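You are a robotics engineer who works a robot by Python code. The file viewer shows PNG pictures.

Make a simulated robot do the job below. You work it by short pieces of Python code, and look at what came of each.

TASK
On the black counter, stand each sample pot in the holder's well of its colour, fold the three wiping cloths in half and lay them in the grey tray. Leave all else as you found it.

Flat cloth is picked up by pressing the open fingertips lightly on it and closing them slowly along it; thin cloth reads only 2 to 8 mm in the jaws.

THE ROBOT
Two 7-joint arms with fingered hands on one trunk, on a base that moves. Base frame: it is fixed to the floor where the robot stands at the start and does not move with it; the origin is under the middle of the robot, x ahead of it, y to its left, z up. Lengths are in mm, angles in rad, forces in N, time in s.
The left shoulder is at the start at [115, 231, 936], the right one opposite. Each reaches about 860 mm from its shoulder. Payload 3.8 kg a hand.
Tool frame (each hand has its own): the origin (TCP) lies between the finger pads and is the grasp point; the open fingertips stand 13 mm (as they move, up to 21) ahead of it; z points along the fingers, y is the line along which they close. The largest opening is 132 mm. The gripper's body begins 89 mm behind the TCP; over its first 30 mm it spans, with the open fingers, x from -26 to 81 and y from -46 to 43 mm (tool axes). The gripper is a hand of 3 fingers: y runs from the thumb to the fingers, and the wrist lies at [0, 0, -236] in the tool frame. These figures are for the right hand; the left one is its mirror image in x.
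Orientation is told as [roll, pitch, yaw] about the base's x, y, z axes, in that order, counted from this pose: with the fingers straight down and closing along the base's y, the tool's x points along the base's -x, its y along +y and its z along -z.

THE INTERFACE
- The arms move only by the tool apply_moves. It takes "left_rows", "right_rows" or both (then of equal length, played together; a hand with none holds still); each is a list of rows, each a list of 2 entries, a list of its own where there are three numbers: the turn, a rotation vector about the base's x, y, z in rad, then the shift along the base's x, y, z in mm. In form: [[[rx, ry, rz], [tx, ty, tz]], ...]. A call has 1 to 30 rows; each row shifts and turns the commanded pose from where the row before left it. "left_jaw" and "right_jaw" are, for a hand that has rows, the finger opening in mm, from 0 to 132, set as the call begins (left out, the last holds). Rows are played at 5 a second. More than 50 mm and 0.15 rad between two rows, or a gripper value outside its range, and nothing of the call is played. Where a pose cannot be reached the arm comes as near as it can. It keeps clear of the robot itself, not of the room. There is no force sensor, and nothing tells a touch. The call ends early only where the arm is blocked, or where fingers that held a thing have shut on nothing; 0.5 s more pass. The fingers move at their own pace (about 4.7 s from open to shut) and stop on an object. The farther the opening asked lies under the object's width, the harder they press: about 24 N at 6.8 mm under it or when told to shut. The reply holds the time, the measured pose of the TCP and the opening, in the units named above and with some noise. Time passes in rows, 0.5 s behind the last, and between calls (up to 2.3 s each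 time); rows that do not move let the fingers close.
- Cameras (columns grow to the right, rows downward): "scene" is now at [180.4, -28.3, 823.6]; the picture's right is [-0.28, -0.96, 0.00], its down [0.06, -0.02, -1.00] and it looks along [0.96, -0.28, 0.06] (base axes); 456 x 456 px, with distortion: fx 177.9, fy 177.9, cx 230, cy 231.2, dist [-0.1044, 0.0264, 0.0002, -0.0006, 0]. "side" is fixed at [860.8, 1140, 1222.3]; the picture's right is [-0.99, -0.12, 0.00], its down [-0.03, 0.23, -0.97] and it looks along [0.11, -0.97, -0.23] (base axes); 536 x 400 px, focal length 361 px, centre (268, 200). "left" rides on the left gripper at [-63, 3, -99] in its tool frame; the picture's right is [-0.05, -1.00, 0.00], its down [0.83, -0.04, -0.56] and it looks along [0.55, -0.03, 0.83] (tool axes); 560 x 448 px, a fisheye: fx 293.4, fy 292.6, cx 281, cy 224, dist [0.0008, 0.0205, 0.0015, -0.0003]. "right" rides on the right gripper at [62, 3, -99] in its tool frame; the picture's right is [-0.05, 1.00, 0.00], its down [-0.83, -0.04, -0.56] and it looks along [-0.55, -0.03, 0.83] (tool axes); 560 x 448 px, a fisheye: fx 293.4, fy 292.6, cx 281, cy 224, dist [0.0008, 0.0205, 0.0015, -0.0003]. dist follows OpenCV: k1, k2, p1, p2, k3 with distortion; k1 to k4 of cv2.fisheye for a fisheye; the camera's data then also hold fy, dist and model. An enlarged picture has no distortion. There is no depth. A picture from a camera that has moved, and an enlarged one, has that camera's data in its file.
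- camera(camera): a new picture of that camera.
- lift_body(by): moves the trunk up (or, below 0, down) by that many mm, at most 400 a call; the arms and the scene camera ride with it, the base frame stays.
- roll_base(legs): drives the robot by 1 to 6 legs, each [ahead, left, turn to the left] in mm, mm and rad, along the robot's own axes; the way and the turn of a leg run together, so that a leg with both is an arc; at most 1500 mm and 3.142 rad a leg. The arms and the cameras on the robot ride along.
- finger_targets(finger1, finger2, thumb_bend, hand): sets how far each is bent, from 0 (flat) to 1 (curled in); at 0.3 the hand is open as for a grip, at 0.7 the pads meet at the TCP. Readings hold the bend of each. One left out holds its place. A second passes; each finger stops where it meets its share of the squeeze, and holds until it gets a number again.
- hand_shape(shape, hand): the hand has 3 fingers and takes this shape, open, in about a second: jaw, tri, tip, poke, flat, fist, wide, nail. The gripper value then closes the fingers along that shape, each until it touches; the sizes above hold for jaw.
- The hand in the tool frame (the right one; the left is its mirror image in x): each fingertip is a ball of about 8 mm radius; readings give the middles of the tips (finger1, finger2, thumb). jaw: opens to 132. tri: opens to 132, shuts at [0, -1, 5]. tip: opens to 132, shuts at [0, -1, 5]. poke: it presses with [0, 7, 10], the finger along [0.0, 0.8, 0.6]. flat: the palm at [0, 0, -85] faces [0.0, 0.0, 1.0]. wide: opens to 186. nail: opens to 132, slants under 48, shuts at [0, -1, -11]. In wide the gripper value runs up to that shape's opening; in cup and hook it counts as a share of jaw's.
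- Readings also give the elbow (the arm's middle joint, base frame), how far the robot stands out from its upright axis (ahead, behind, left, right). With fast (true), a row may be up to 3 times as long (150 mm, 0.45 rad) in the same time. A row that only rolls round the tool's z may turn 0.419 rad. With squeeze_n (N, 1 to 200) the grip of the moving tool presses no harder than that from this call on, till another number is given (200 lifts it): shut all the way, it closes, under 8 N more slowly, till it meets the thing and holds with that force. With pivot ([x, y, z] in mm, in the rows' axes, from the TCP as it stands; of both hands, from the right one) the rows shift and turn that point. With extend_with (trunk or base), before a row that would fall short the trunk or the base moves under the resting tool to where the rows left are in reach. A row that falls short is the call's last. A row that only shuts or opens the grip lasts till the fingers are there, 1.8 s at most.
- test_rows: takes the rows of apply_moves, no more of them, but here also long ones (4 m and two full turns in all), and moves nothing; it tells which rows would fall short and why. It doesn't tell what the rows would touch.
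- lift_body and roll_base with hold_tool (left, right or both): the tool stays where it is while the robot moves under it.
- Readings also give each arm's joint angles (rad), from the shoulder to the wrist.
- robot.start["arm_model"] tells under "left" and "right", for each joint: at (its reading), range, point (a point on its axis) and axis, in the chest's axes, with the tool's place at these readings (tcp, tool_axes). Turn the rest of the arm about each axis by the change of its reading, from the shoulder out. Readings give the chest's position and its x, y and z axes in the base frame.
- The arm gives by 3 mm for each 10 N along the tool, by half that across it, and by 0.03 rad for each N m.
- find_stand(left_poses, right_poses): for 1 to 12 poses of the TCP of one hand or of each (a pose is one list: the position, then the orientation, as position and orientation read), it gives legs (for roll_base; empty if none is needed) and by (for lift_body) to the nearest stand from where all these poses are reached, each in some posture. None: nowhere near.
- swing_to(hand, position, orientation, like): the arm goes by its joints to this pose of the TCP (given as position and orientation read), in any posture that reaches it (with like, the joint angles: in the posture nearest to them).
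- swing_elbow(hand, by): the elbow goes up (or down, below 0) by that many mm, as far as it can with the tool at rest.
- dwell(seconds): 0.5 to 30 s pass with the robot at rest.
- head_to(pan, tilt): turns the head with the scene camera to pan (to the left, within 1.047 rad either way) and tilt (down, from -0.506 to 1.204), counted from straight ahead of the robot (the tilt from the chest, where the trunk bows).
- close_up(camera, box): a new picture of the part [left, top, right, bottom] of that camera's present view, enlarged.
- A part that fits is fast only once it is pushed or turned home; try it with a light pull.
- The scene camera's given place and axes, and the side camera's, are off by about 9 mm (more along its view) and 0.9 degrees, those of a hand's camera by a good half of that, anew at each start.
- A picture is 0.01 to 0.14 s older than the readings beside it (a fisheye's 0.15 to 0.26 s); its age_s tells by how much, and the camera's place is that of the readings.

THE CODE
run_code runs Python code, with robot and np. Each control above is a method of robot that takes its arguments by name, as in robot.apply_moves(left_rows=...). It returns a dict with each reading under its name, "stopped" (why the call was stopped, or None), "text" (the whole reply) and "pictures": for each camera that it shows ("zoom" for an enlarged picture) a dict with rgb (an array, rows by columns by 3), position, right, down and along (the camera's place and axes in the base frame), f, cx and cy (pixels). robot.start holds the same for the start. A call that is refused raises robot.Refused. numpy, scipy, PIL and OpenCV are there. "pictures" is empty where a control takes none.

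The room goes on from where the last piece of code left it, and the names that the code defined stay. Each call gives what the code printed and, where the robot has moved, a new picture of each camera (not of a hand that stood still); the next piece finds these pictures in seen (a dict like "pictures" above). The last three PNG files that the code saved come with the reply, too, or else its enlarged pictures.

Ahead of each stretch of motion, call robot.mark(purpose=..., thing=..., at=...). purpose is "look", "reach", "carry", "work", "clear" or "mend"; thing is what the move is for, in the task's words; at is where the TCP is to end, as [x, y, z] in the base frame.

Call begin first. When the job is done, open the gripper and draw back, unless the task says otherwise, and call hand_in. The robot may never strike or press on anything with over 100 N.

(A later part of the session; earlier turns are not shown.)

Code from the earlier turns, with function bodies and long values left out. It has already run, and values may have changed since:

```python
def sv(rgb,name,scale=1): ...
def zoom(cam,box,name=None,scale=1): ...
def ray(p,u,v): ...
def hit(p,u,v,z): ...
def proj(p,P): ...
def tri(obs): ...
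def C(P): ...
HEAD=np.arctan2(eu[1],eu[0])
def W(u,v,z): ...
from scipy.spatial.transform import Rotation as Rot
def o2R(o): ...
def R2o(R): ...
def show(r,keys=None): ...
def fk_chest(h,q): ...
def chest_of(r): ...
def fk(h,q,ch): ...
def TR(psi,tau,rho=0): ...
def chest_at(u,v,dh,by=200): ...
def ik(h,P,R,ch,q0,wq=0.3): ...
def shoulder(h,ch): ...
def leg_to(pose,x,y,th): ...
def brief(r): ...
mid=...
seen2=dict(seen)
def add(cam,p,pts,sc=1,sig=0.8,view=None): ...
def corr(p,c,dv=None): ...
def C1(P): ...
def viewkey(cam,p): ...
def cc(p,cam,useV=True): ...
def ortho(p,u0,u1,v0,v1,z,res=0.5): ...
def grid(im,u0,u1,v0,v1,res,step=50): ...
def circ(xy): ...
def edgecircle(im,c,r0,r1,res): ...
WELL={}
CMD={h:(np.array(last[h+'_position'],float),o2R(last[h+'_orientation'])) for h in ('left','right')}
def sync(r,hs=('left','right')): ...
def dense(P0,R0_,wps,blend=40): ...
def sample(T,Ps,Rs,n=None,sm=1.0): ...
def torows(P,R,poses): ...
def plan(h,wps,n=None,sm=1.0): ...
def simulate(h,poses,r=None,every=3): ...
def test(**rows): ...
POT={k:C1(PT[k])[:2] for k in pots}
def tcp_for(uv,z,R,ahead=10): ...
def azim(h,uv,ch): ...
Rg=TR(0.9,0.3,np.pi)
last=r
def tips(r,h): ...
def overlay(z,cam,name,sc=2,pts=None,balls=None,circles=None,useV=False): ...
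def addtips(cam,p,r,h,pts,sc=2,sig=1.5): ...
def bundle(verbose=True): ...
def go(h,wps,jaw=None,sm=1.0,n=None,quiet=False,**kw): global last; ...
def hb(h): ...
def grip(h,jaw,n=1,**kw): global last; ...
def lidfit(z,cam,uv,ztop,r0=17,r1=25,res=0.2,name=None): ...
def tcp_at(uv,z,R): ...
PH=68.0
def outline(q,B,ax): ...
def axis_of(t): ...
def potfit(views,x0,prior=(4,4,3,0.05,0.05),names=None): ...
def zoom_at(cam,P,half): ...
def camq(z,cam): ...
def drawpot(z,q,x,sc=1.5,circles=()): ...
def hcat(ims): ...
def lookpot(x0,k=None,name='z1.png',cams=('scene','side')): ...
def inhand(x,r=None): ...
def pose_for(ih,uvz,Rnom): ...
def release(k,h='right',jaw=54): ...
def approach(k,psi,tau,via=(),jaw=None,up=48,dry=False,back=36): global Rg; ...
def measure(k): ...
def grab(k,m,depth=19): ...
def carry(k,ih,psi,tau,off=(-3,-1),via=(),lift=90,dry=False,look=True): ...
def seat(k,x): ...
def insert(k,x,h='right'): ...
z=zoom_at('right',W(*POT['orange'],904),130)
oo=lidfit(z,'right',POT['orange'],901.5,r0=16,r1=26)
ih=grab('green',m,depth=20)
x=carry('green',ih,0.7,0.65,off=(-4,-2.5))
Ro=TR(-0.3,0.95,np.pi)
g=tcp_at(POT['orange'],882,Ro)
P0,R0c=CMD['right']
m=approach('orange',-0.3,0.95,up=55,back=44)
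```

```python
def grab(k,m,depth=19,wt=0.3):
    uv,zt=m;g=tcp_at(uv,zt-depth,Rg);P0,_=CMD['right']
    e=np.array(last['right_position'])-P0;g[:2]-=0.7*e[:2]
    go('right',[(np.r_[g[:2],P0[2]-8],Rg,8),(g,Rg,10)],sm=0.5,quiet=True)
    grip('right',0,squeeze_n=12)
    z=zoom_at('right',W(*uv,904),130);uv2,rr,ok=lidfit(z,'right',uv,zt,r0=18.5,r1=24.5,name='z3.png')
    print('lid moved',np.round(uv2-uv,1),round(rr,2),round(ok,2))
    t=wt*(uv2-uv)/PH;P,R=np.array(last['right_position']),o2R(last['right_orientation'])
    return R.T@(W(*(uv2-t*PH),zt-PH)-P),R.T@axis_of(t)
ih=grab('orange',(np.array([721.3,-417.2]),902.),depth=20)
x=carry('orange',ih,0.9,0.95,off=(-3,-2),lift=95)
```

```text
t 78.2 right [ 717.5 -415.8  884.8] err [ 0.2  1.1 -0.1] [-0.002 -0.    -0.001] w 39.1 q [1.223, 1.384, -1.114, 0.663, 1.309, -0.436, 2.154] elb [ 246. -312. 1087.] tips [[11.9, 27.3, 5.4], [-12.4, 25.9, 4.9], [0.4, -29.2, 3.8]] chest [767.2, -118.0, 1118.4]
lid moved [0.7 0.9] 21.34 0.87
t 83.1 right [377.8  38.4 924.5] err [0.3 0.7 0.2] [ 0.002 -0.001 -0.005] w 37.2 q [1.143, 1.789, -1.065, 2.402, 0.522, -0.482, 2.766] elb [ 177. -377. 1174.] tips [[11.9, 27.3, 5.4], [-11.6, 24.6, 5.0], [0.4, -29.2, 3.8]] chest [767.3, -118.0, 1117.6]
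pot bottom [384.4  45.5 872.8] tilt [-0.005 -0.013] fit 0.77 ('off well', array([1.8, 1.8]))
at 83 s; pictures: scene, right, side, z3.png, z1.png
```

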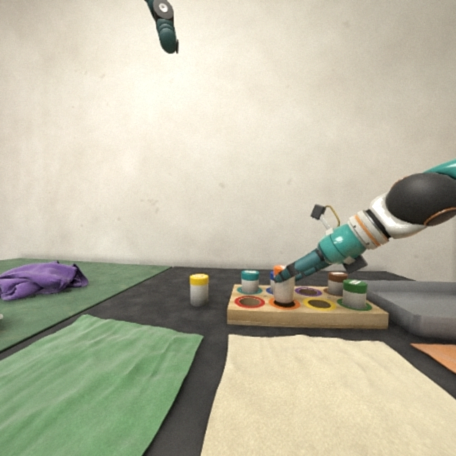

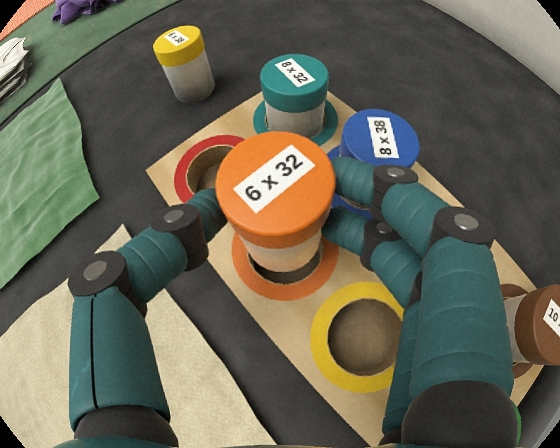

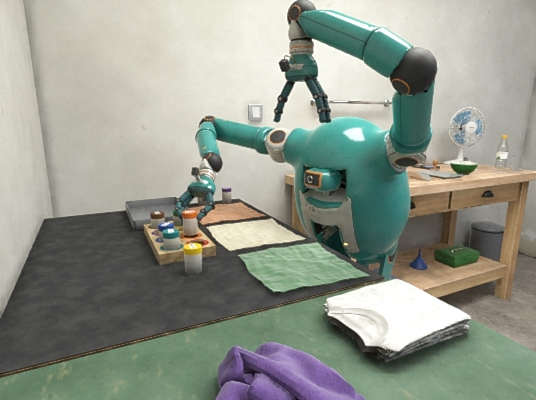

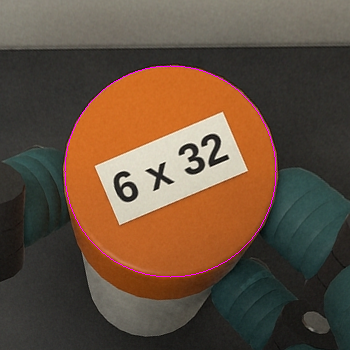

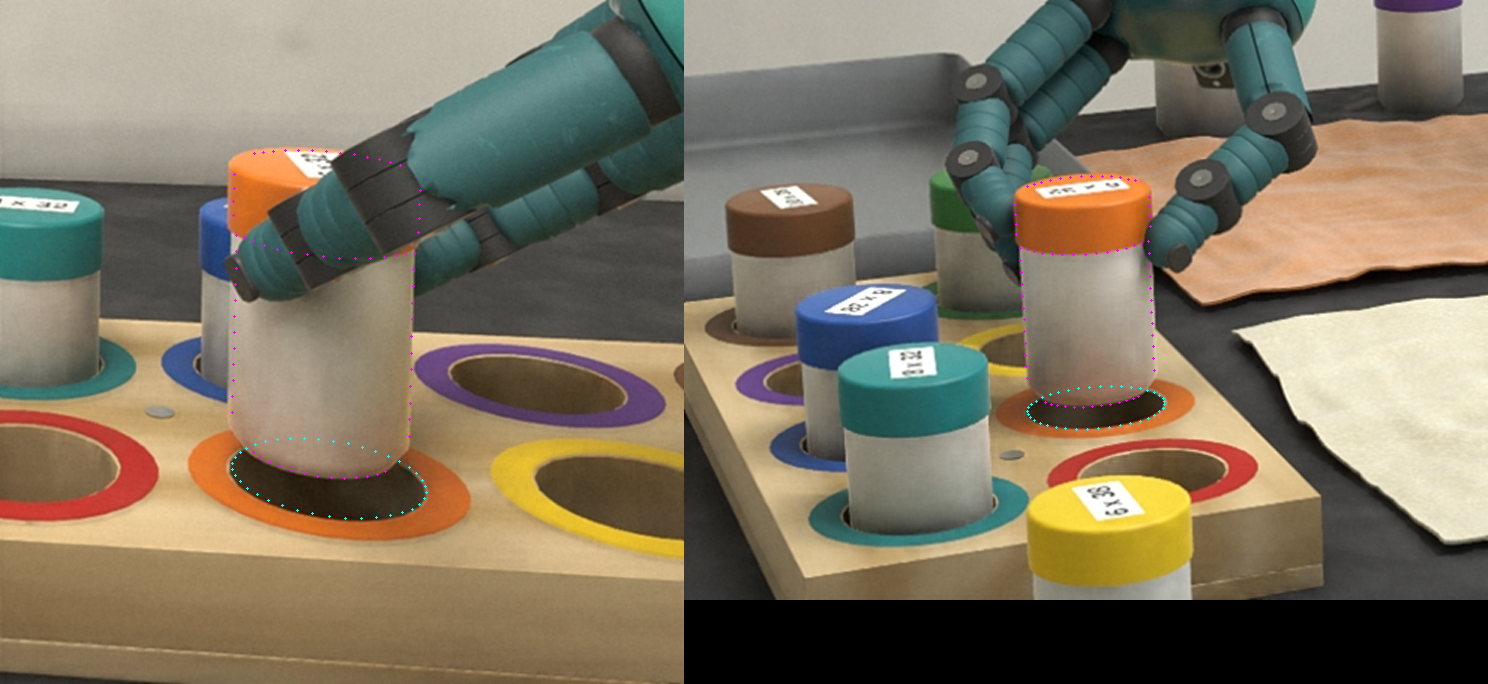

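```python
if seat('orange',x):
    release('orange',jaw=56)
MID=np.array([0,2.0,5.0]);ZG=885.
P0,R0c=CMD['right']
for k in ('purple','red'):
  for tau in (0,0.2,0.35):
    for psi,psw in ((-0.3,0.75),(0.4,0.75),(1.0,0.75)):
        Ro=TR(psi,tau,np.pi);g=tcp_at(POT[k],885,Ro);Rw=TR(psw,tau,np.pi);w=tcp_at(WELL[k],892,Rw)
        wps=[(P0+[0,0,55],R0c,45),(g+[0,0,60],Ro,45),(g,Ro,45),(g+[0,0,90],Ro,45),(w+[0,0,85],Rw,45),(w,Rw,45)]
        rows=torows(P0,R0c,[(a,b) for a,b,_ in wps]);t=robot.test_rows(right_rows=rows)
        print(k,tau,psi,t['text'].split('\n')[0][:200])
```

```text
t 84.6 right [376.6  37.  895.4] err [0.8 1.1 0.6] [ 0.002 -0.001 -0.003] w 37.2 q [1.051, 1.737, -1.058, 2.379, 0.363, -0.483, 2.848] elb [ 183. -375. 1156.] tips [[11.9, 27.3, 5.4], [-11.6, 24.6, 5.0], [0.4, -29.2, 3.8]] chest [767.4, -117.9, 1117.6]
pot bottom [382.3  43.8 844.9] tilt [0.019 0.012] fit 0.78 ('off well', array([-0.4,  0.1]))
seated True
t 85.7 right [376.5  37.  895.5] err [0.7 1.1 0.7] [ 0.002 -0.001 -0.003] w 55.1 q [1.051, 1.735, -1.058, 2.379, 0.363, -0.483, 2.848] elb [ 183. -376. 1156.] tips [[11.8, 35.0, 5.4], [-11.8, 35.0, 5.1], [-0.5, -37.6, 4.1]] chest [767.3, -118.0, 1117.6]
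purple 0 -0.3 right hand would fall short: row 2, 3, 4, 5 (row 2: joint 4 at its end (1 is at the shoulder); short by 431.0 mm and 1.169 rad; another posture of the arm reaches the last pose; with extend_with the r
purple 0 0.4 every row is in reach
purple 0 1.0 every row is in reach
purple 0.2 -0.3 right hand would fall short: row 2, 3, 4, 5 (row 2: joint 1, 4 at its end (1 is at the shoulder); short by 444.0 mm and 1.134 rad; another posture of the arm reaches the last pose; with extend_with th
purple 0.2 0.4 right hand would fall short: row 2 (row 2: joint 1, 4 at its end (1 is at the shoulder); short by 405.0 mm and 0.663 rad; another posture of the arm reaches the last pose; with extend_with the robot l
purple 0.2 1.0 every row is in reach
purple 0.35 -0.3 right hand would fall short: row 2, 3, 4, 5 (row 2: joint 4 at its end (1 is at the shoulder); short by 457.0 mm and 1.1 rad; another posture of the arm reaches the last pose; with extend_with the rob
purple 0.35 0.4 right hand would fall short: row 2, 3, 4, 5 (row 2: joint 1, 4 at its end (1 is at the shoulder); short by 421.0 mm and 0.593 rad; another posture of the arm reaches the last pose; with extend_with th
purple 0.35 1.0 every row is in reach
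red 0 -0.3 right hand would fall short: row 5, 6 (row 5: joint 2 at its end (1 is at the shoulder); short by 58.0 mm and 0.105 rad; another posture of the arm reaches the last pose; with extend_with the robot lo
red 0 0.4 right hand would fall short: row 5, 6 (row 5: joint 2 at its end (1 is at the shoulder); short by 58.0 mm and 0.035 rad; another posture of the arm reaches the last pose; with extend_with the robot lo
red 0 1.0 right hand would fall short: row 5, 6 (row 5: joint 2 at its end (1 is at the shoulder); short by 58.0 mm and 0.017 rad; another posture of the arm reaches the last pose; with extend_with the robot lo
red 0.2 -0.3 right hand would fall short: row 5, 6 (row 5: joint 2 at its end (1 is at the shoulder); short by 14.0 mm and 0.017 rad; another posture of the arm reaches the last pose; with extend_with the robot lo
red 0.2 0.4 right hand would fall short: row 5, 6 (row 5: joint 2 at its end (1 is at the shoulder); short by 14.0 mm and 0.0 rad; another posture of the arm reaches the last pose; with extend_with the robot look
red 0.2 1.0 right hand would fall short: row 5, 6 (row 5: joint 2 at its end (1 is at the shoulder); short by 14.0 mm and 0.0 rad; another posture of the arm reaches the last pose; with extend_with the robot look
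red 0.35 -0.3 right hand would fall short: row 2, 3 (row 2: joint 1, 4 at its end (1 is at the shoulder); short by 347.0 mm and 0.925 rad; another posture of the arm reaches the last pose; with extend_with the robo
red 0.35 0.4 every row is in reach
red 0.35 1.0 every row is in reach
at 86 s; pictures: scene, right, side, z2.png
```

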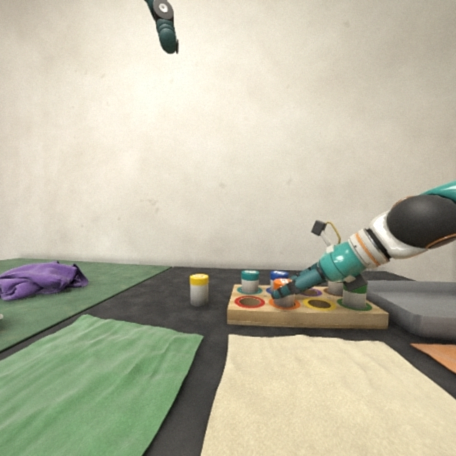

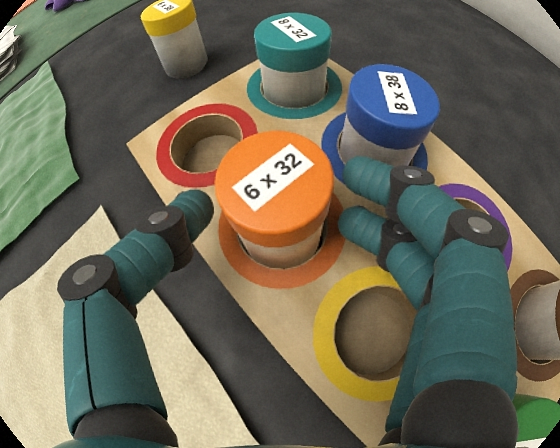

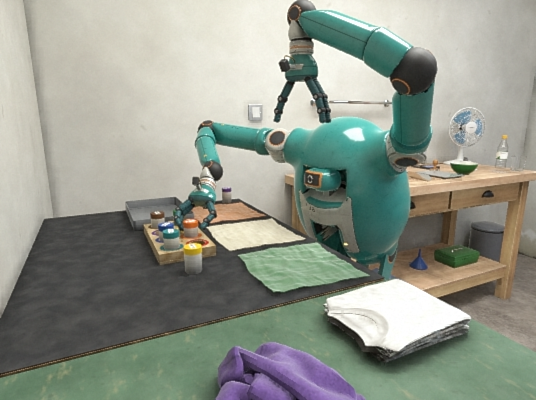

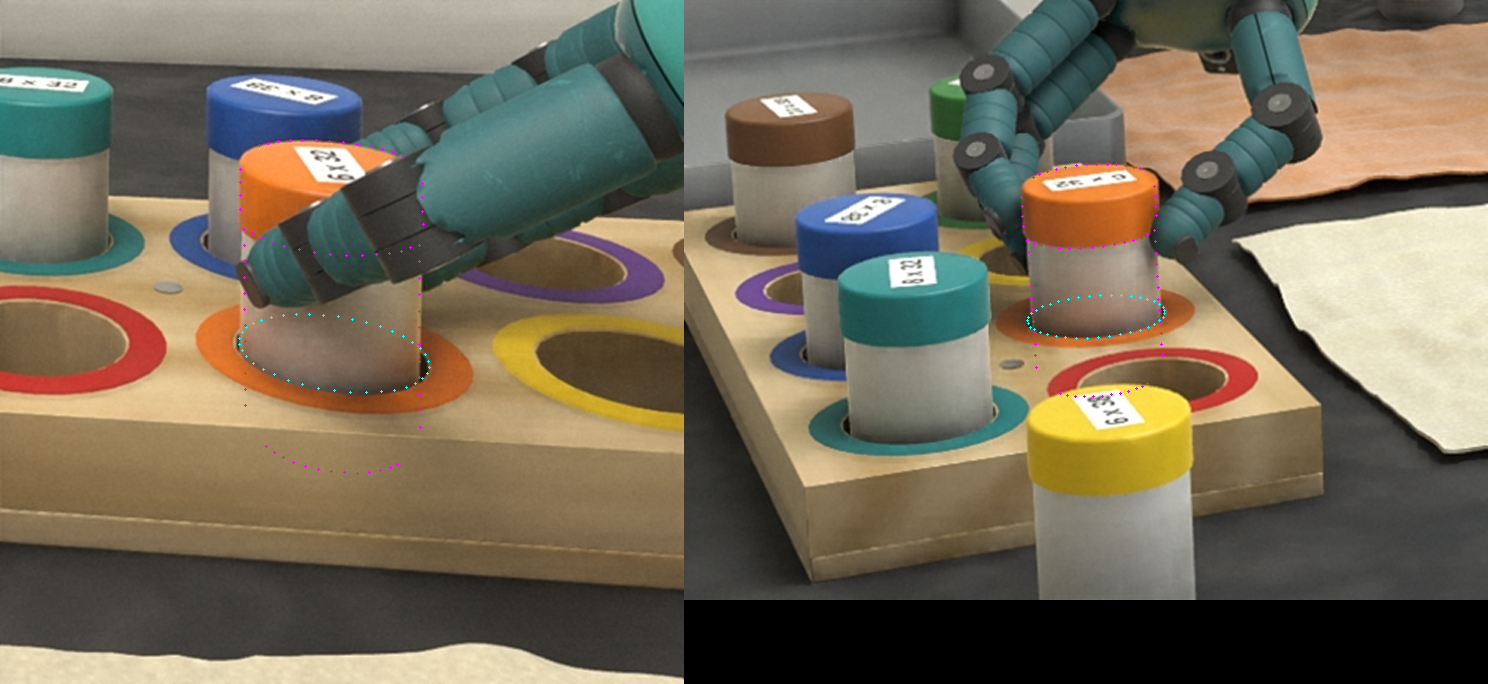

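```python
def chain(seq,r=None,every=100):
    r=r or last;q=np.array(r['right_joint angles']);ch=chest_of(r);P0,R0c=CMD['right'];allw=[]
    for k,psi,tau,psw in seq:
        Ro=TR(psi,tau,np.pi);g=tcp_at(POT[k],885,Ro);Rw=TR(psw,tau,np.pi);w=tcp_at(WELL[k],892,Rw)
        for nm,wps in (('pick',[(P0+[0,0,55],R0c,45),(g+[0,0,60],Ro,45),(g,Ro,45)]),('put',[(g+[0,0,90],Ro,45),(w+[0,0,85],Rw,45),(w,Rw,45)])):
            Q=[];E=[]
            for p,R in sample(*dense(P0,R0c,wps)):
                q,e=ik('right',p,R,ch,q);Q.append(q);E.append(e)
            P0,R0c=wps[-1][:2];allw+=wps
            print(k,nm,np.round(q,2),'err',round(max(E),1),'maxstep',round(np.abs(np.diff(Q,axis=0)).max(),2),'elb',C(fk('right',q,ch)[2][3]))
    P0,R0c=CMD['right']
    try: print(robot.test_rows(right_rows=torows(P0,R0c,[(a,b) for a,b,_ in allw]))['text'].split('\n')[0])
    except robot.Refused as e: print(e)
chain([('purple',1.0,0.3,0.75),('red',1.0,0.3,0.8),('yellow',0.9,0.3,0.8)])
chain([('red',1.0,0.35,0.8),('purple',1.0,0.3,0.75),('yellow',0.9,0.3,0.8)])
chain([('purple',1.2,0.4,0.75),('red',1.2,0.4,0.8),('yellow',0.9,0.3,0.8)])
```

```text
purple pick [-0.52  2.48 -1.48  2.05  1.13  1.22  1.49] err 63.5 maxstep 1.12 elb [ 187. -290. 1286.]
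purple put [-0.49  2.53  0.44  1.72  2.25 -0.61  1.62] err 81.6 maxstep 1.47 elb [ 212. -234. 1291.]
red pick [ 1.04  2.55 -1.82  1.87  2.84 -0.77 -0.26] err 25.2 maxstep 0.53 elb [ -10. -375. 1320.]
red put [ 1.9   1.25 -1.51  1.97  1.47 -1.14  2.36] err 42.1 maxstep 0.46 elb [ 288. -224. 1182.]
yellow pick [ 1.93  0.86 -1.49  1.49  1.54 -1.15  2.14] err 0.0 maxstep 0.15 elb [ 308. -103. 1160.]
yellow put [ 1.8   1.69 -1.52  2.15  1.54 -1.03  2.07] err 0.0 maxstep 0.14 elb [ 211. -341. 1198.]
right hand would fall short: row 12, 14, 15, 16, 17 (row 12: joint 1, 2 at its end (1 is at the shoulder); short by 16.0 mm and 0.0 rad; another posture of the arm reaches the last pose; with extend_with the robot looks for a place from which the rows are in reach)
red pick [ 1.13  2.55 -1.88  1.83  2.84 -0.81 -0.28] err 32.2 maxstep 0.85 elb [ -19. -383. 1310.]
red put [ 1.86  1.27 -1.48  2.02  1.4  -1.11  2.4 ] err 41.9 maxstep 0.6 elb [ 285. -233. 1178.]
purple pick [ 1.03  2.55 -2.03  1.85  2.84 -0.88 -0.44] err 82.4 maxstep 1.04 elb [ -14. -376. 1319.]
purple put [ 1.85  1.57 -1.59  1.87  1.63 -1.02  1.93] err 84.6 maxstep 0.85 elb [ 236. -314. 1195.]
yellow pick [ 1.97  0.86 -1.56  1.49  1.58 -1.11  2.14] err 0.0 maxstep 0.12 elb [ 306. -101. 1172.]
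yellow put [ 1.88  1.69 -1.61  2.15  1.55 -1.01  2.07] err 0.0 maxstep 0.14 elb [ 211. -339. 1204.]
right hand would fall short: row 14, 15, 16, 17 (row 14: joint 2 at its end (1 is at the shoulder); short by 141.0 mm and 0.07 rad; another posture of the arm reaches the last pose; with extend_with the robot looks for a place from which the rows are in reach)
purple pick [-0.52  2.41 -1.47  1.93  1.03  1.32  1.38] err 51.2 maxstep 1.05 elb [ 180. -310. 1276.]
purple put [-0.47  2.44  0.45  1.81  2.07 -0.51  1.74] err 66.5 maxstep 1.29 elb [ 205. -260. 1284.]
red pick [-0.52  0.89  1.24  1.75  1.67 -1.82  0.29] err 0.0 maxstep 0.28 elb [ -98. -442. 1016.]
red put [-0.95  2.55  1.24  1.9   1.52 -0.85  2.37] err 0.0 maxstep 0.18 elb [ 248. -219. 1227.]
yellow pick [-1.13  2.55  1.43  1.79  1.55 -0.69  2.14] err 99.6 maxstep 0.29 elb [ 255. -224. 1198.]
yellow put [-1.13  2.17  1.38  2.    1.61 -0.98  2.02] err 96.8 maxstep 0.13 elb [ 198. -331. 1210.]
right hand would fall short: row 14, 15, 16, 17 (row 14: joint 2 at its end (1 is at the shoulder); short by 110.0 mm and 0.122 rad; another posture of the arm reaches the last pose; with extend_with the robot looks for a place from which the rows are in reach)
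at 86 s; pictures: scene, side
```

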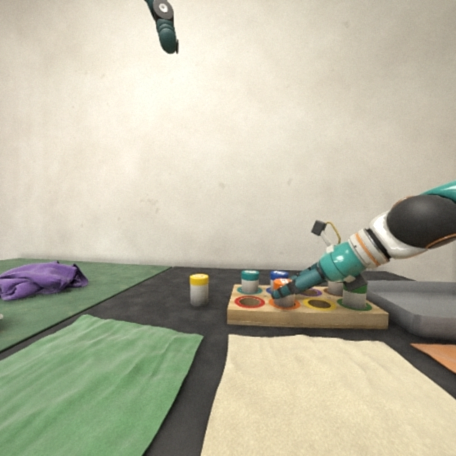

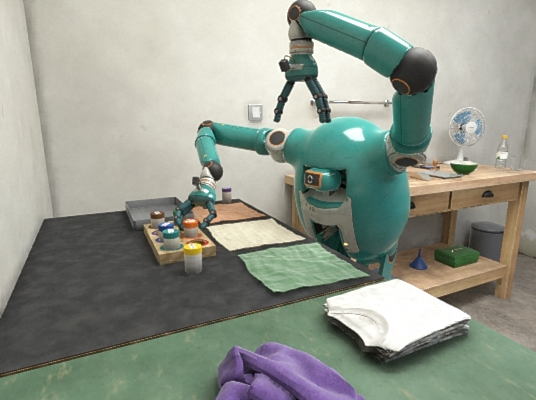

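```python
POT['yellow']=POT['yellow']+[-2.5,-0.8]
m=approach('yellow',0.9,0.3,up=58,back=38)
```

```text
t 88.5 right [421.2 238.8 927.7] err [ 0.   1.2 -0.1] [-0.001  0.001  0.001] w 55.5 q [1.826, 0.848, -1.216, 1.489, 1.443, -1.363, 2.122] elb [ 309. -107. 1138.] tips [[11.8, 35.0, 5.4], [-12.0, 35.5, 4.5], [-0.5, -37.6, 4.1]] chest [766.8, -118.1, 1118.2]
yellow lid [423.6 237.1] top 902.6 21.5 0.99 prior [423.7 237.5]
at 89 s; pictures: scene, right, side, z1.png
```

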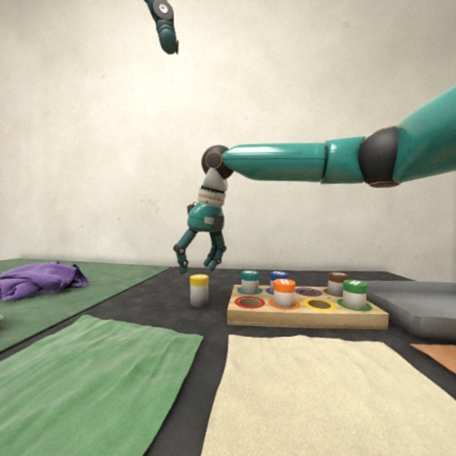

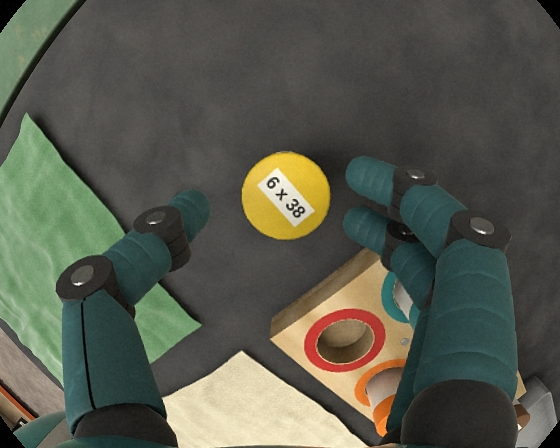

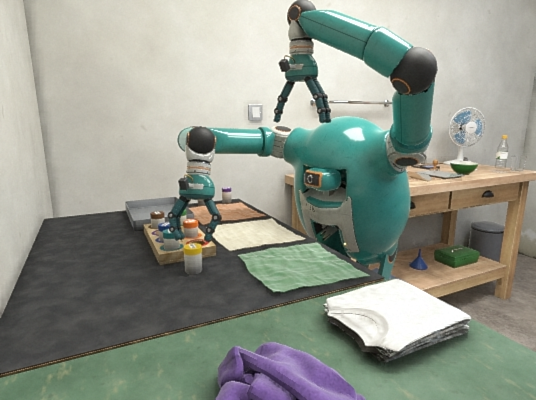

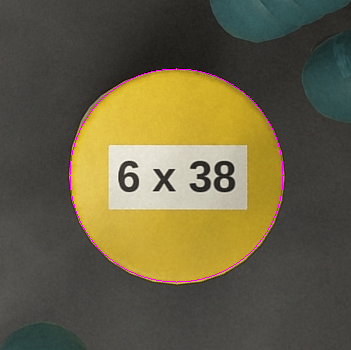

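```python
ih=grab('yellow',m,wt=0.6)
x=carry('yellow',ih,1.1,0.3,off=(-3.5,-2.5),lift=100)
```

```text
t 91.7 right [421.2 237.1 888.1] err [ 0.1  0.8 -0.3] [ 0.  0. -0.] w 37.2 q [1.759, 0.836, -1.234, 1.497, 1.388, -1.307, 2.133] elb [ 309. -109. 1117.] tips [[11.9, 26.6, 5.0], [-12.3, 26.7, 5.1], [-0.1, -26.0, 4.5]] chest [766.9, -118.2, 1118.2]
lid moved [-0.3 -0. ] 21.51 0.91
t 95.6 right [377.3 -30.  927.2] err [0.2 1.3 0.2] [ 0.001  0.    -0.001] w 37.2 q [1.459, 1.7, -1.051, 2.086, 1.714, -1.161, 1.644] elb [ 203. -353. 1181.] tips [[11.9, 26.6, 5.0], [-12.3, 26.7, 5.1], [-0.1, -26.0, 4.5]] chest [766.9, -118.2, 1118.3]
pot bottom [382.4 -29.7 871.9] tilt [-0.015 -0.004] fit 0.69 ('off well', array([-0.3, -1.3]))
at 96 s; pictures: scene, right, side, z3.png, z1.png
```

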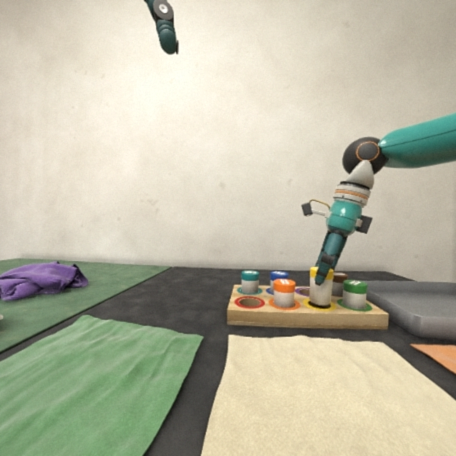

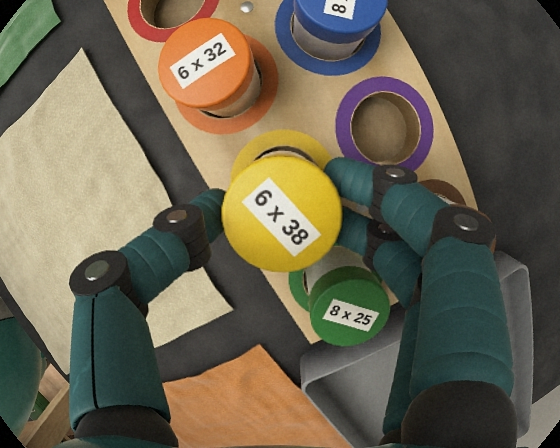

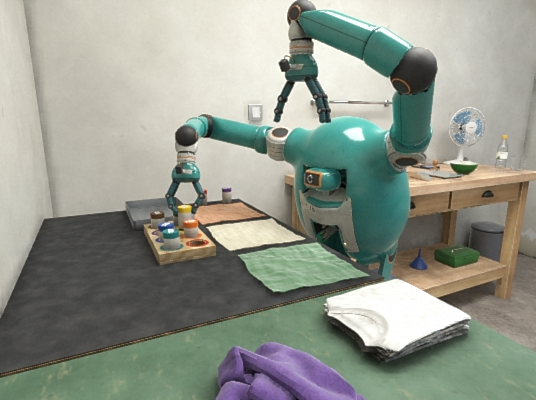

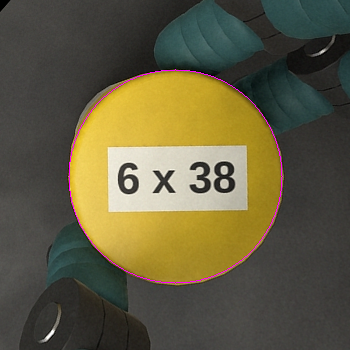

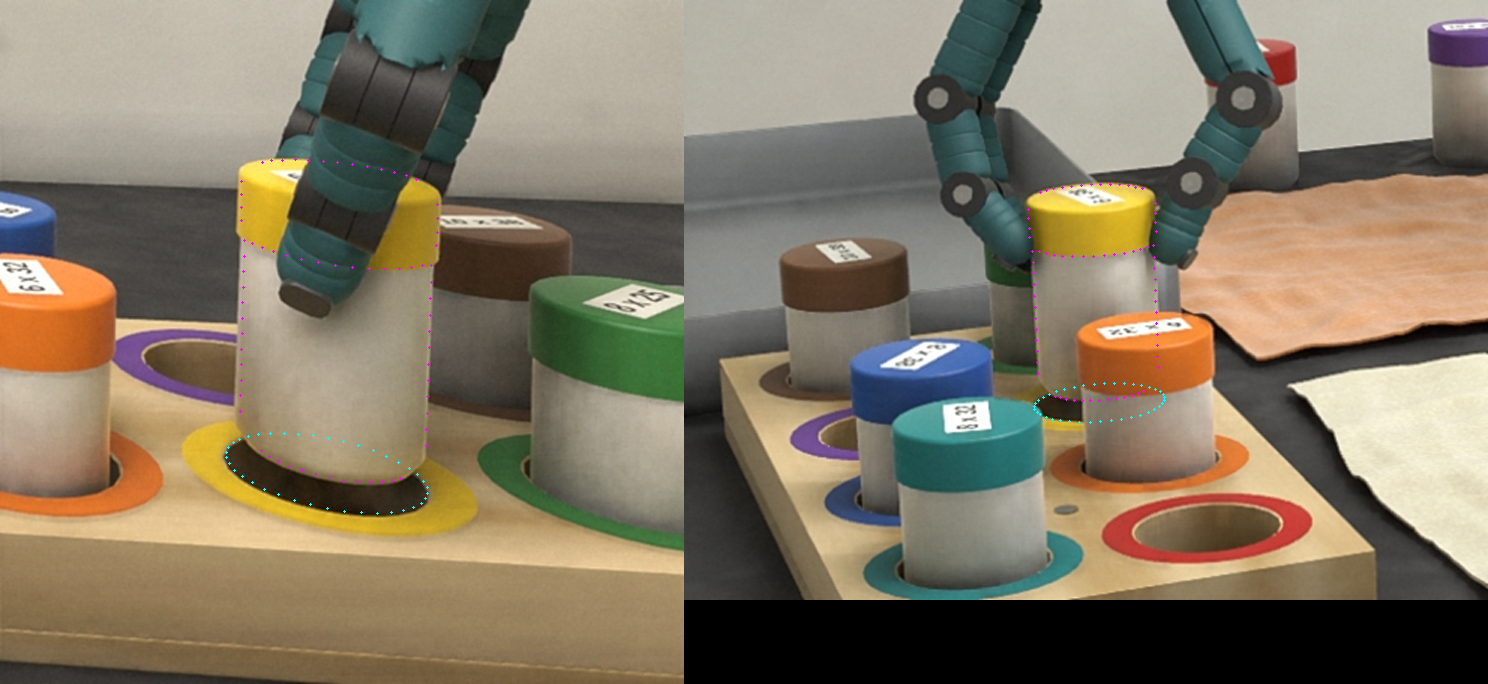

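```python
x[1]+=0.5
if seat('yellow',x): release('yellow',jaw=55)
qR=cc(seen2['right'],'right');qL=cc(robot.camera(camera='left')['pictures']['left'],'left')
sv(grid(ortho(qR,0,560,-520,200,880,0.7),0,560,-520,200,0.7),'z1.png')
sv(grid(ortho(qL,0,400,-500,500,840,0.8),0,400,-500,500,0.8),'z2.png')
sv(grid(ortho(qR,0,560,-520,200,840,0.7),0,560,-520,200,0.7),'z3.png')
```

```text
t 97.1 right [378.4 -29.2 899. ] err [1.  1.2 0.6] [ 0.002 -0.001 -0.002] w 37.2 q [1.482, 1.689, -1.152, 2.091, 1.663, -1.087, 1.655] elb [ 207. -351. 1176.] tips [[11.9, 26.6, 5.0], [-12.3, 26.7, 5.1], [-0.5, -26.9, 3.5]] chest [767.4, -117.6, 1116.6]
pot bottom [384.6 -30.1 844. ] tilt [-0.042  0.029] fit 0.8 ('off well', array([ 2. , -1.7]))
seated True
t 98.3 right [378.  -29.4 898.6] err [0.7 1.1 0.2] [ 0.001  0.    -0.001] w 54.3 q [1.48, 1.689, -1.152, 2.091, 1.663, -1.087, 1.655] elb [ 207. -351. 1176.] tips [[12.3, 34.7, 4.2], [-11.9, 35.6, 5.0], [0.3, -36.8, 3.6]] chest [767.4, -117.6, 1116.6]
at 98 s; pictures: scene, right, side, z1.png, z2.png, z3.png
```

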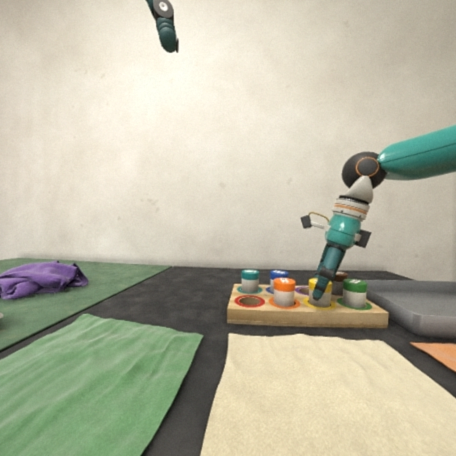

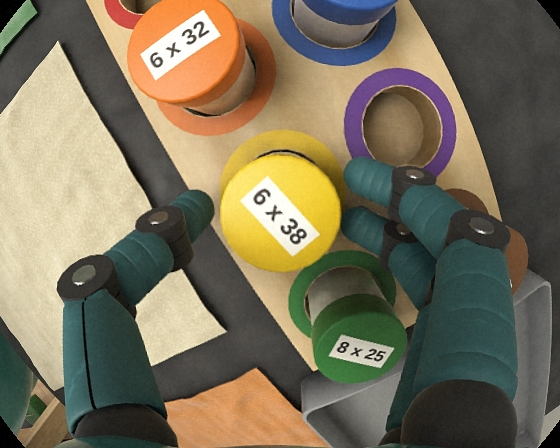

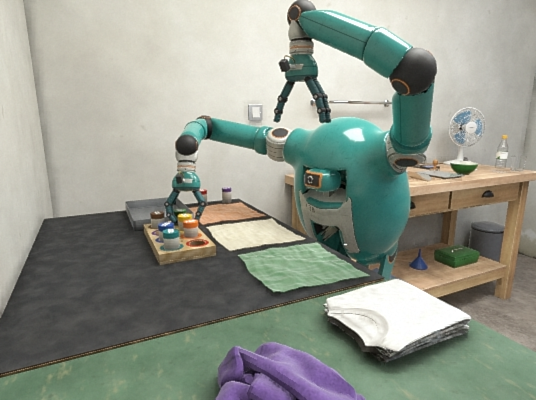

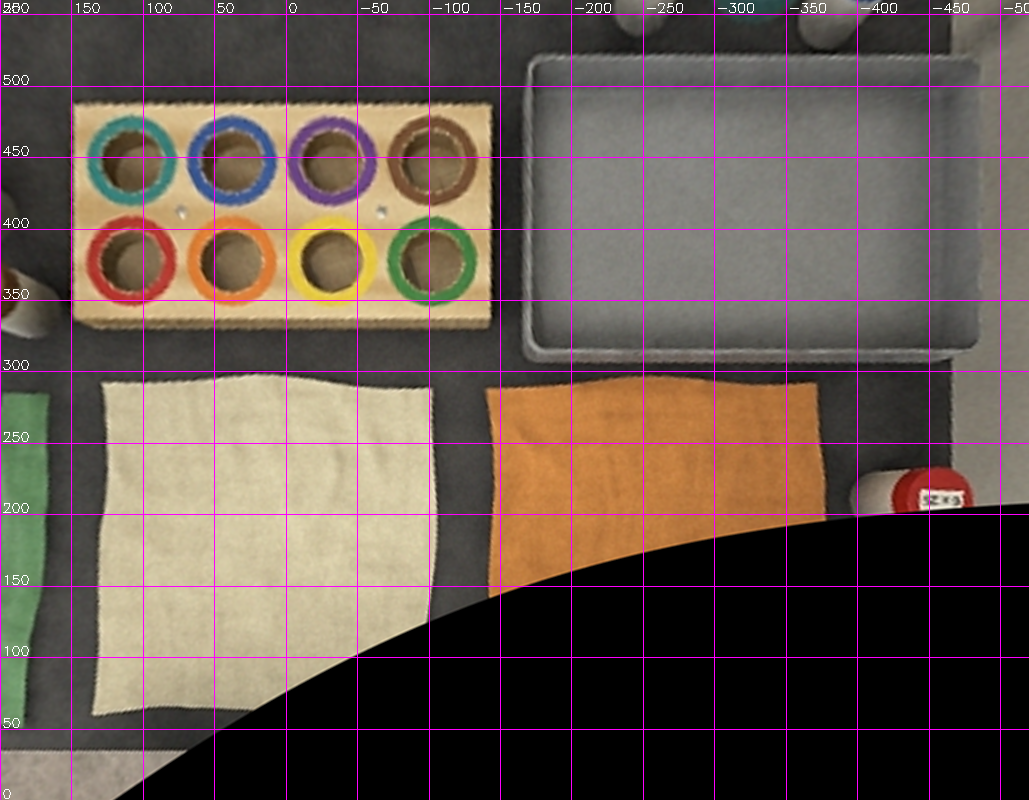

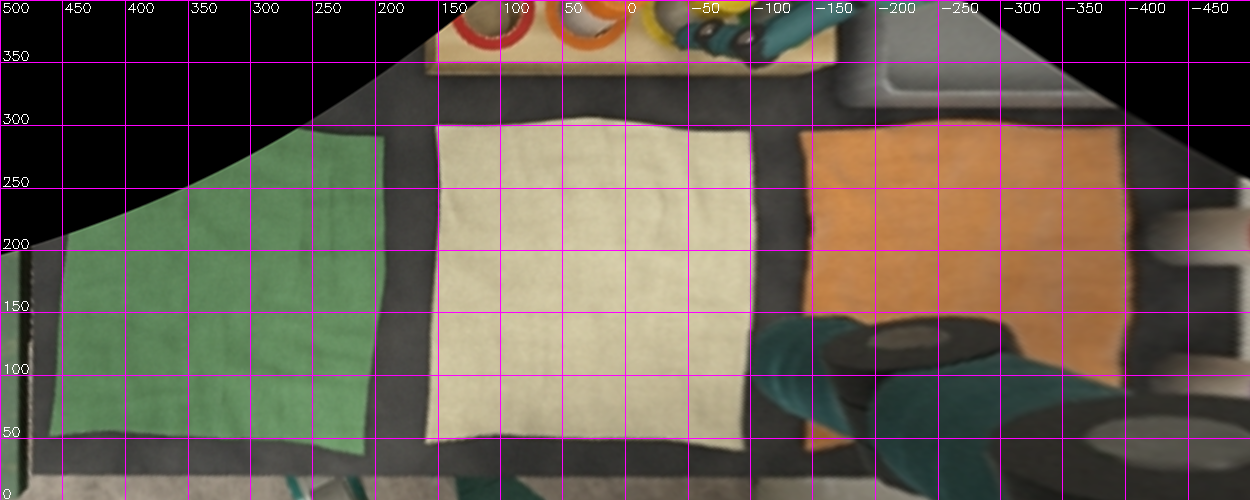

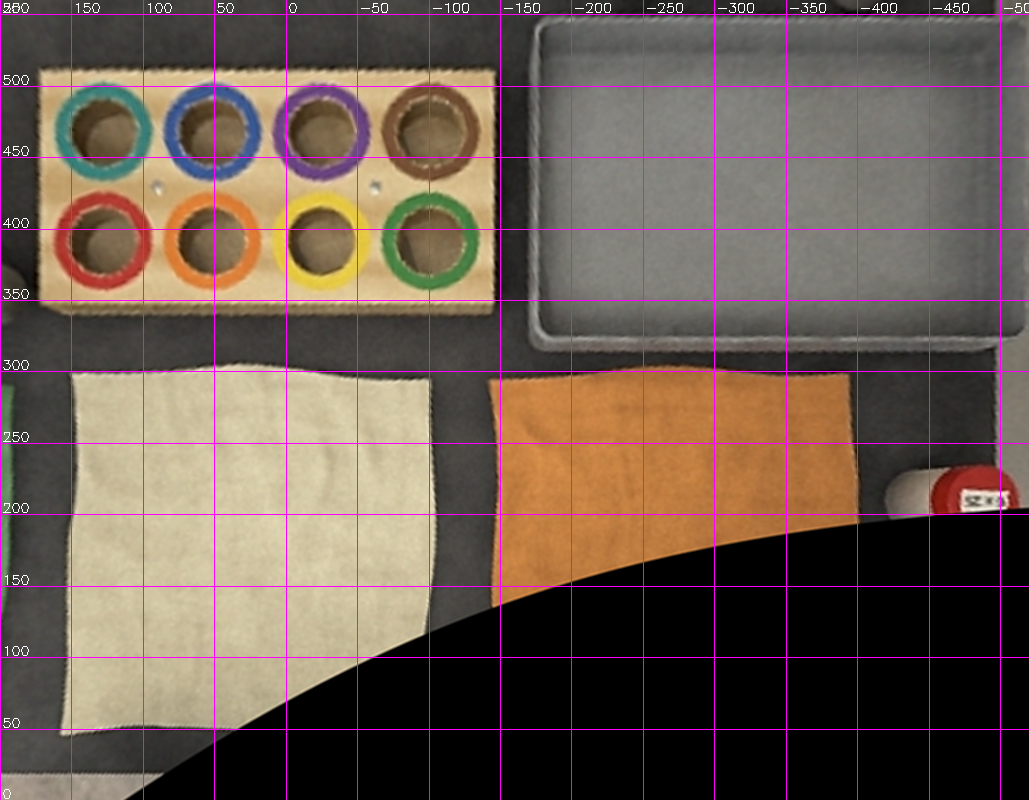

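```python
CL=dict(white=(173,28,0.02),orange=(171,-270,0.01),green=(172,325,-0.05))
TRAY=(418,-328)
def TC(tau,yaw=0): return TR(yaw,tau,np.pi/2)
def pair(u,v,z,tau,yaw=0,half=97):
    R=TC(tau,yaw);d=np.array([-np.sin(yaw),np.cos(yaw)])*half
    return {'left':(W(u+d[0],v+d[1],z),R),'right':(W(u-d[0],v-d[1],z),R)}
def xf(stand):
    "maps poses meant for a stand to the same poses relative to the robot where it is now"
    b=last['robot x, y, heading'];Rz=Rot.from_euler('z',b[2]-HEAD-stand[2]).as_matrix();c0=np.array([b[0],b[1],0]);c1=W(stand[0],stand[1],0)
    return lambda P,R:(c0+Rz@(P-c1),Rz@R)
def testpairs(stand,seq):
    T_=xf(stand);rows={h:torows(*CMD[h],[T_(*p[h]) for p in seq]) for h in ('left','right')}
    try: t=robot.test_rows(left_rows=rows['left'],right_rows=rows['right'])['text']
    except robot.Refused as e: t=str(e)
    return [l[:150] for l in t.split('\n') if 'fingertips' not in l]
def simpairs(stand,seq):
    T_=xf(stand);ch=chest_of(last)
    for h in ('left','right'):
        q=np.array(last[h+'_joint angles']);P0,R0c=CMD[h]
        for p in seq:
            P,R=T_(*p[h])
            for a,b in sample(*dense(P0,R0c,[(P,R,60)])): q,e=ik(h,a,b,ch,q)
            P0,R0c=P,R;print(h,C(p[h][0]),np.round(q,2),round(e,1))
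for st in [(-175,70,-0.45),(-175,0,-0.3),(-175,0,-0.45),(-175,-40,-0.4)]:
    for nm in ('orange','white'):
        u,v,yw=CL[nm]
        seq=[pair(u,v,950,0),pair(u,v,850,0),pair(u,v,1020,0.1),pair(500,-328,1000,0.6),pair(500,-328,945,0.6),pair(385,-328,865,0.5)]
        print(st,nm,testpairs(st,seq))
```

```text
(-175, 70, -0.45) orange ['right hand would fall short: row 4, 5 (row 4: the arm is stretched; short by 15.0 mm and 0.017 rad; another posture of the arm reaches the last pose; ']
(-175, 70, -0.45) white ['left hand would fall short: row 1, 2, 3 (row 1: joint 4, 6 at its end (1 is at the shoulder); short by 29.0 mm and 0.105 rad; another posture of the a', 'right hand would fall short: row 4, 5 (row 4: the arm is stretched; short by 15.0 mm and 0.017 rad; another posture of the arm reaches the last pose; ']
(-175, 0, -0.3) orange ['every row is in reach']
(-175, 0, -0.3) white ['left hand would fall short: row 1, 2, 3 (row 1: joint 4, 6 at its end (1 is at the shoulder); short by 23.0 mm and 0.087 rad; another posture of the a']
(-175, 0, -0.45) orange ['every row is in reach']
(-175, 0, -0.45) white ['left hand would fall short: row 1, 2, 3, 4 (row 1: joint 4, 6 at its end (1 is at the shoulder); short by 79.0 mm and 0.244 rad; another posture of th']
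(-175, -40, -0.4) orange ['every row is in reach']
(-175, -40, -0.4) white ['left hand would fall short: row 1, 2, 3, 4 (row 1: joint 4, 6 at its end (1 is at the shoulder); short by 82.0 mm and 0.262 rad; another posture of th']
at 98 s; pictures: scene, side
```

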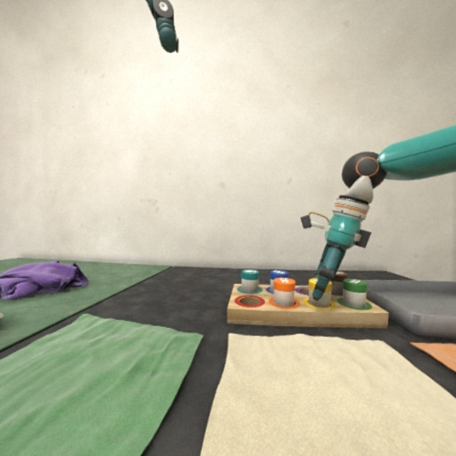

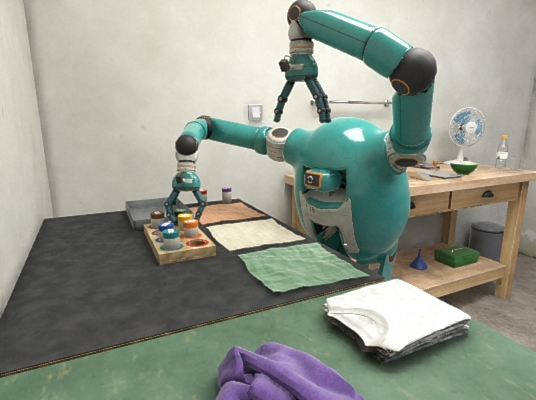

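```python
def testpots(stand,seq,start=None):
    T_=xf(stand);ps=[]
    for k,psi,tau,psw in seq:
        Ro=TR(psi,tau,np.pi);g=tcp_at(POT[k],885,Ro);Rw=TR(psw,tau,np.pi);w=tcp_at(WELL[k],892,Rw)
        ps+=[(g+[0,0,60],Ro),(g,Ro),(g+[0,0,90],Ro),(w+[0,0,85],Rw),(w,Rw),(w+[0,0,60],Rw)]
    ps=[T_(*p) for p in ps];P0,R0c=CMD['right'];ps=[(P0+[0,0,55],R0c)]+ps
    t=robot.test_rows(right_rows=torows(P0,R0c,ps))['text'].split('\n')[0][:140]
    q=np.array(last['right_joint angles']);ch=chest_of(last);Q=[];E=[]
    for a,b in sample(*dense(P0,R0c,[(p,R,60) for p,R in ps])):
        q,e=ik('right',a,b,ch,q);Q.append(q);E.append(e)
    return t,np.round(np.min(Q,0),2),np.round(np.max(Q,0),2),round(max(E),1)
for st in [(-175,0,-0.1),(-175,0,-0.2),(-175,30,-0.2),(-175,50,-0.25),(-190,20,-0.22),(-175,-30,-0.1)]:
    for nm in ('orange','white'):
        u,v,yw=CL[nm]
        seq=[pair(u,v,930,0),pair(u,v,850,0),pair(u+60,v,1020,0.1),pair(500,-328,1000,0.7),pair(500,-328,945,0.7),pair(385,-328,865,0.5)]
        print(st,nm,testpairs(st,seq))
    print('  pots',testpots(st,[('purple',0.5,0.2,0.785),('red',0.5,0.3,0.6)]))
```

```text
(-175, 0, -0.1) orange ['every row is in reach']
(-175, 0, -0.1) white ['every row is in reach']
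  pots ('every row is in reach', array([ 1.48,  0.27, -1.32,  0.99,  1.47, -1.51,  1.37]), array([ 2.09,  2.33, -1.04,  2.39,  1.98, -0.99,  2.34]), np.float64(0.0))
(-175, 0, -0.2) orange ['every row is in reach']
(-175, 0, -0.2) white ['every row is in reach']
  pots ('every row is in reach', array([ 1.47,  0.12, -1.31,  0.75,  1.49, -1.51,  1.44]), array([ 2.13,  2.14, -1.05,  2.34,  1.93, -1.06,  2.26]), np.float64(0.0))
(-175, 30, -0.2) orange ['every row is in reach']
(-175, 30, -0.2) white ['every row is in reach']
  pots ('every row is in reach', array([ 1.46,  0.22, -1.31,  0.84,  1.49, -1.51,  1.31]), array([ 2.1 ,  2.16, -1.06,  2.26,  1.95, -1.06,  2.23]), np.float64(0.0))
(-175, 50, -0.25) orange ['left hand would fall short: row 4, 5 (row 4: the arm is stretched; short by 9.0 mm and 0.017 rad; another posture of the arm reaches the last pose; wi']
(-175, 50, -0.25) white ['left hand would fall short: row 4, 5 (row 4: the arm is stretched; short by 6.0 mm and 0.0 rad; another posture of the arm reaches the last pose; with']
  pots ('every row is in reach', array([ 1.46,  0.21, -1.31,  0.76,  1.49, -1.51,  1.27]), array([ 2.1 ,  2.08, -1.07,  2.17,  1.94, -1.09,  2.17]), np.float64(0.0))
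(-190, 20, -0.22) orange ['every row is in reach']
(-190, 20, -0.22) white ['every row is in reach']
  pots ('every row is in reach', array([ 1.46,  0.13, -1.32,  0.56,  1.53, -1.51,  1.35]), array([ 2.14,  2.06, -1.05,  2.24,  1.92, -1.09,  2.18]), np.float64(0.0))
(-175, -30, -0.1) orange ['every row is in reach']
(-175, -30, -0.1) white ['every row is in reach']
  pots ('every row is in reach', array([ 1.48,  0.17, -1.32,  0.9 ,  1.48, -1.51,  1.51]), array([ 2.12,  2.29, -1.03,  2.47,  1.96, -1.  ,  2.37]), np.float64(0.0))
at 98 s; pictures: scene, side
```

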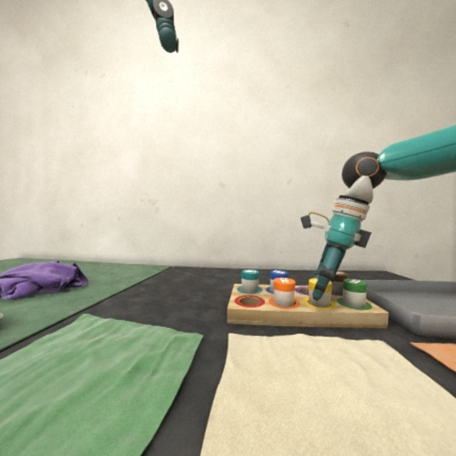

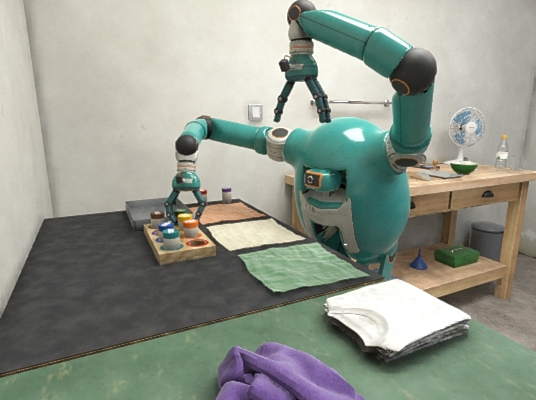

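```python
sv(mid['side']['rgb'][100:400,300:536],'z1.png',3)
zq=zoom('side',[270,130,450,300],'z2.png',2)
zq=zoom('left',[130,180,450,448],'z3.png',1.5)
```

```text
Traceback (most recent call last):
  File "code45", line 1, in <module>
    sv(mid['side']['rgb'][100:400,300:536],'z1.png',3)
       ~~~^^^^^^^^
KeyError: 'side'
at 98 s; pictures: none, as the robot has not moved
```

```python
print(mid.keys())
zq=zoom('side',[270,130,450,300],'z2.png',2)
zq2=zoom('left',[130,180,450,448],'z3.png',1.5)
```

```text
dict_keys([])
at 98 s; pictures: z2.png, z3.png
```

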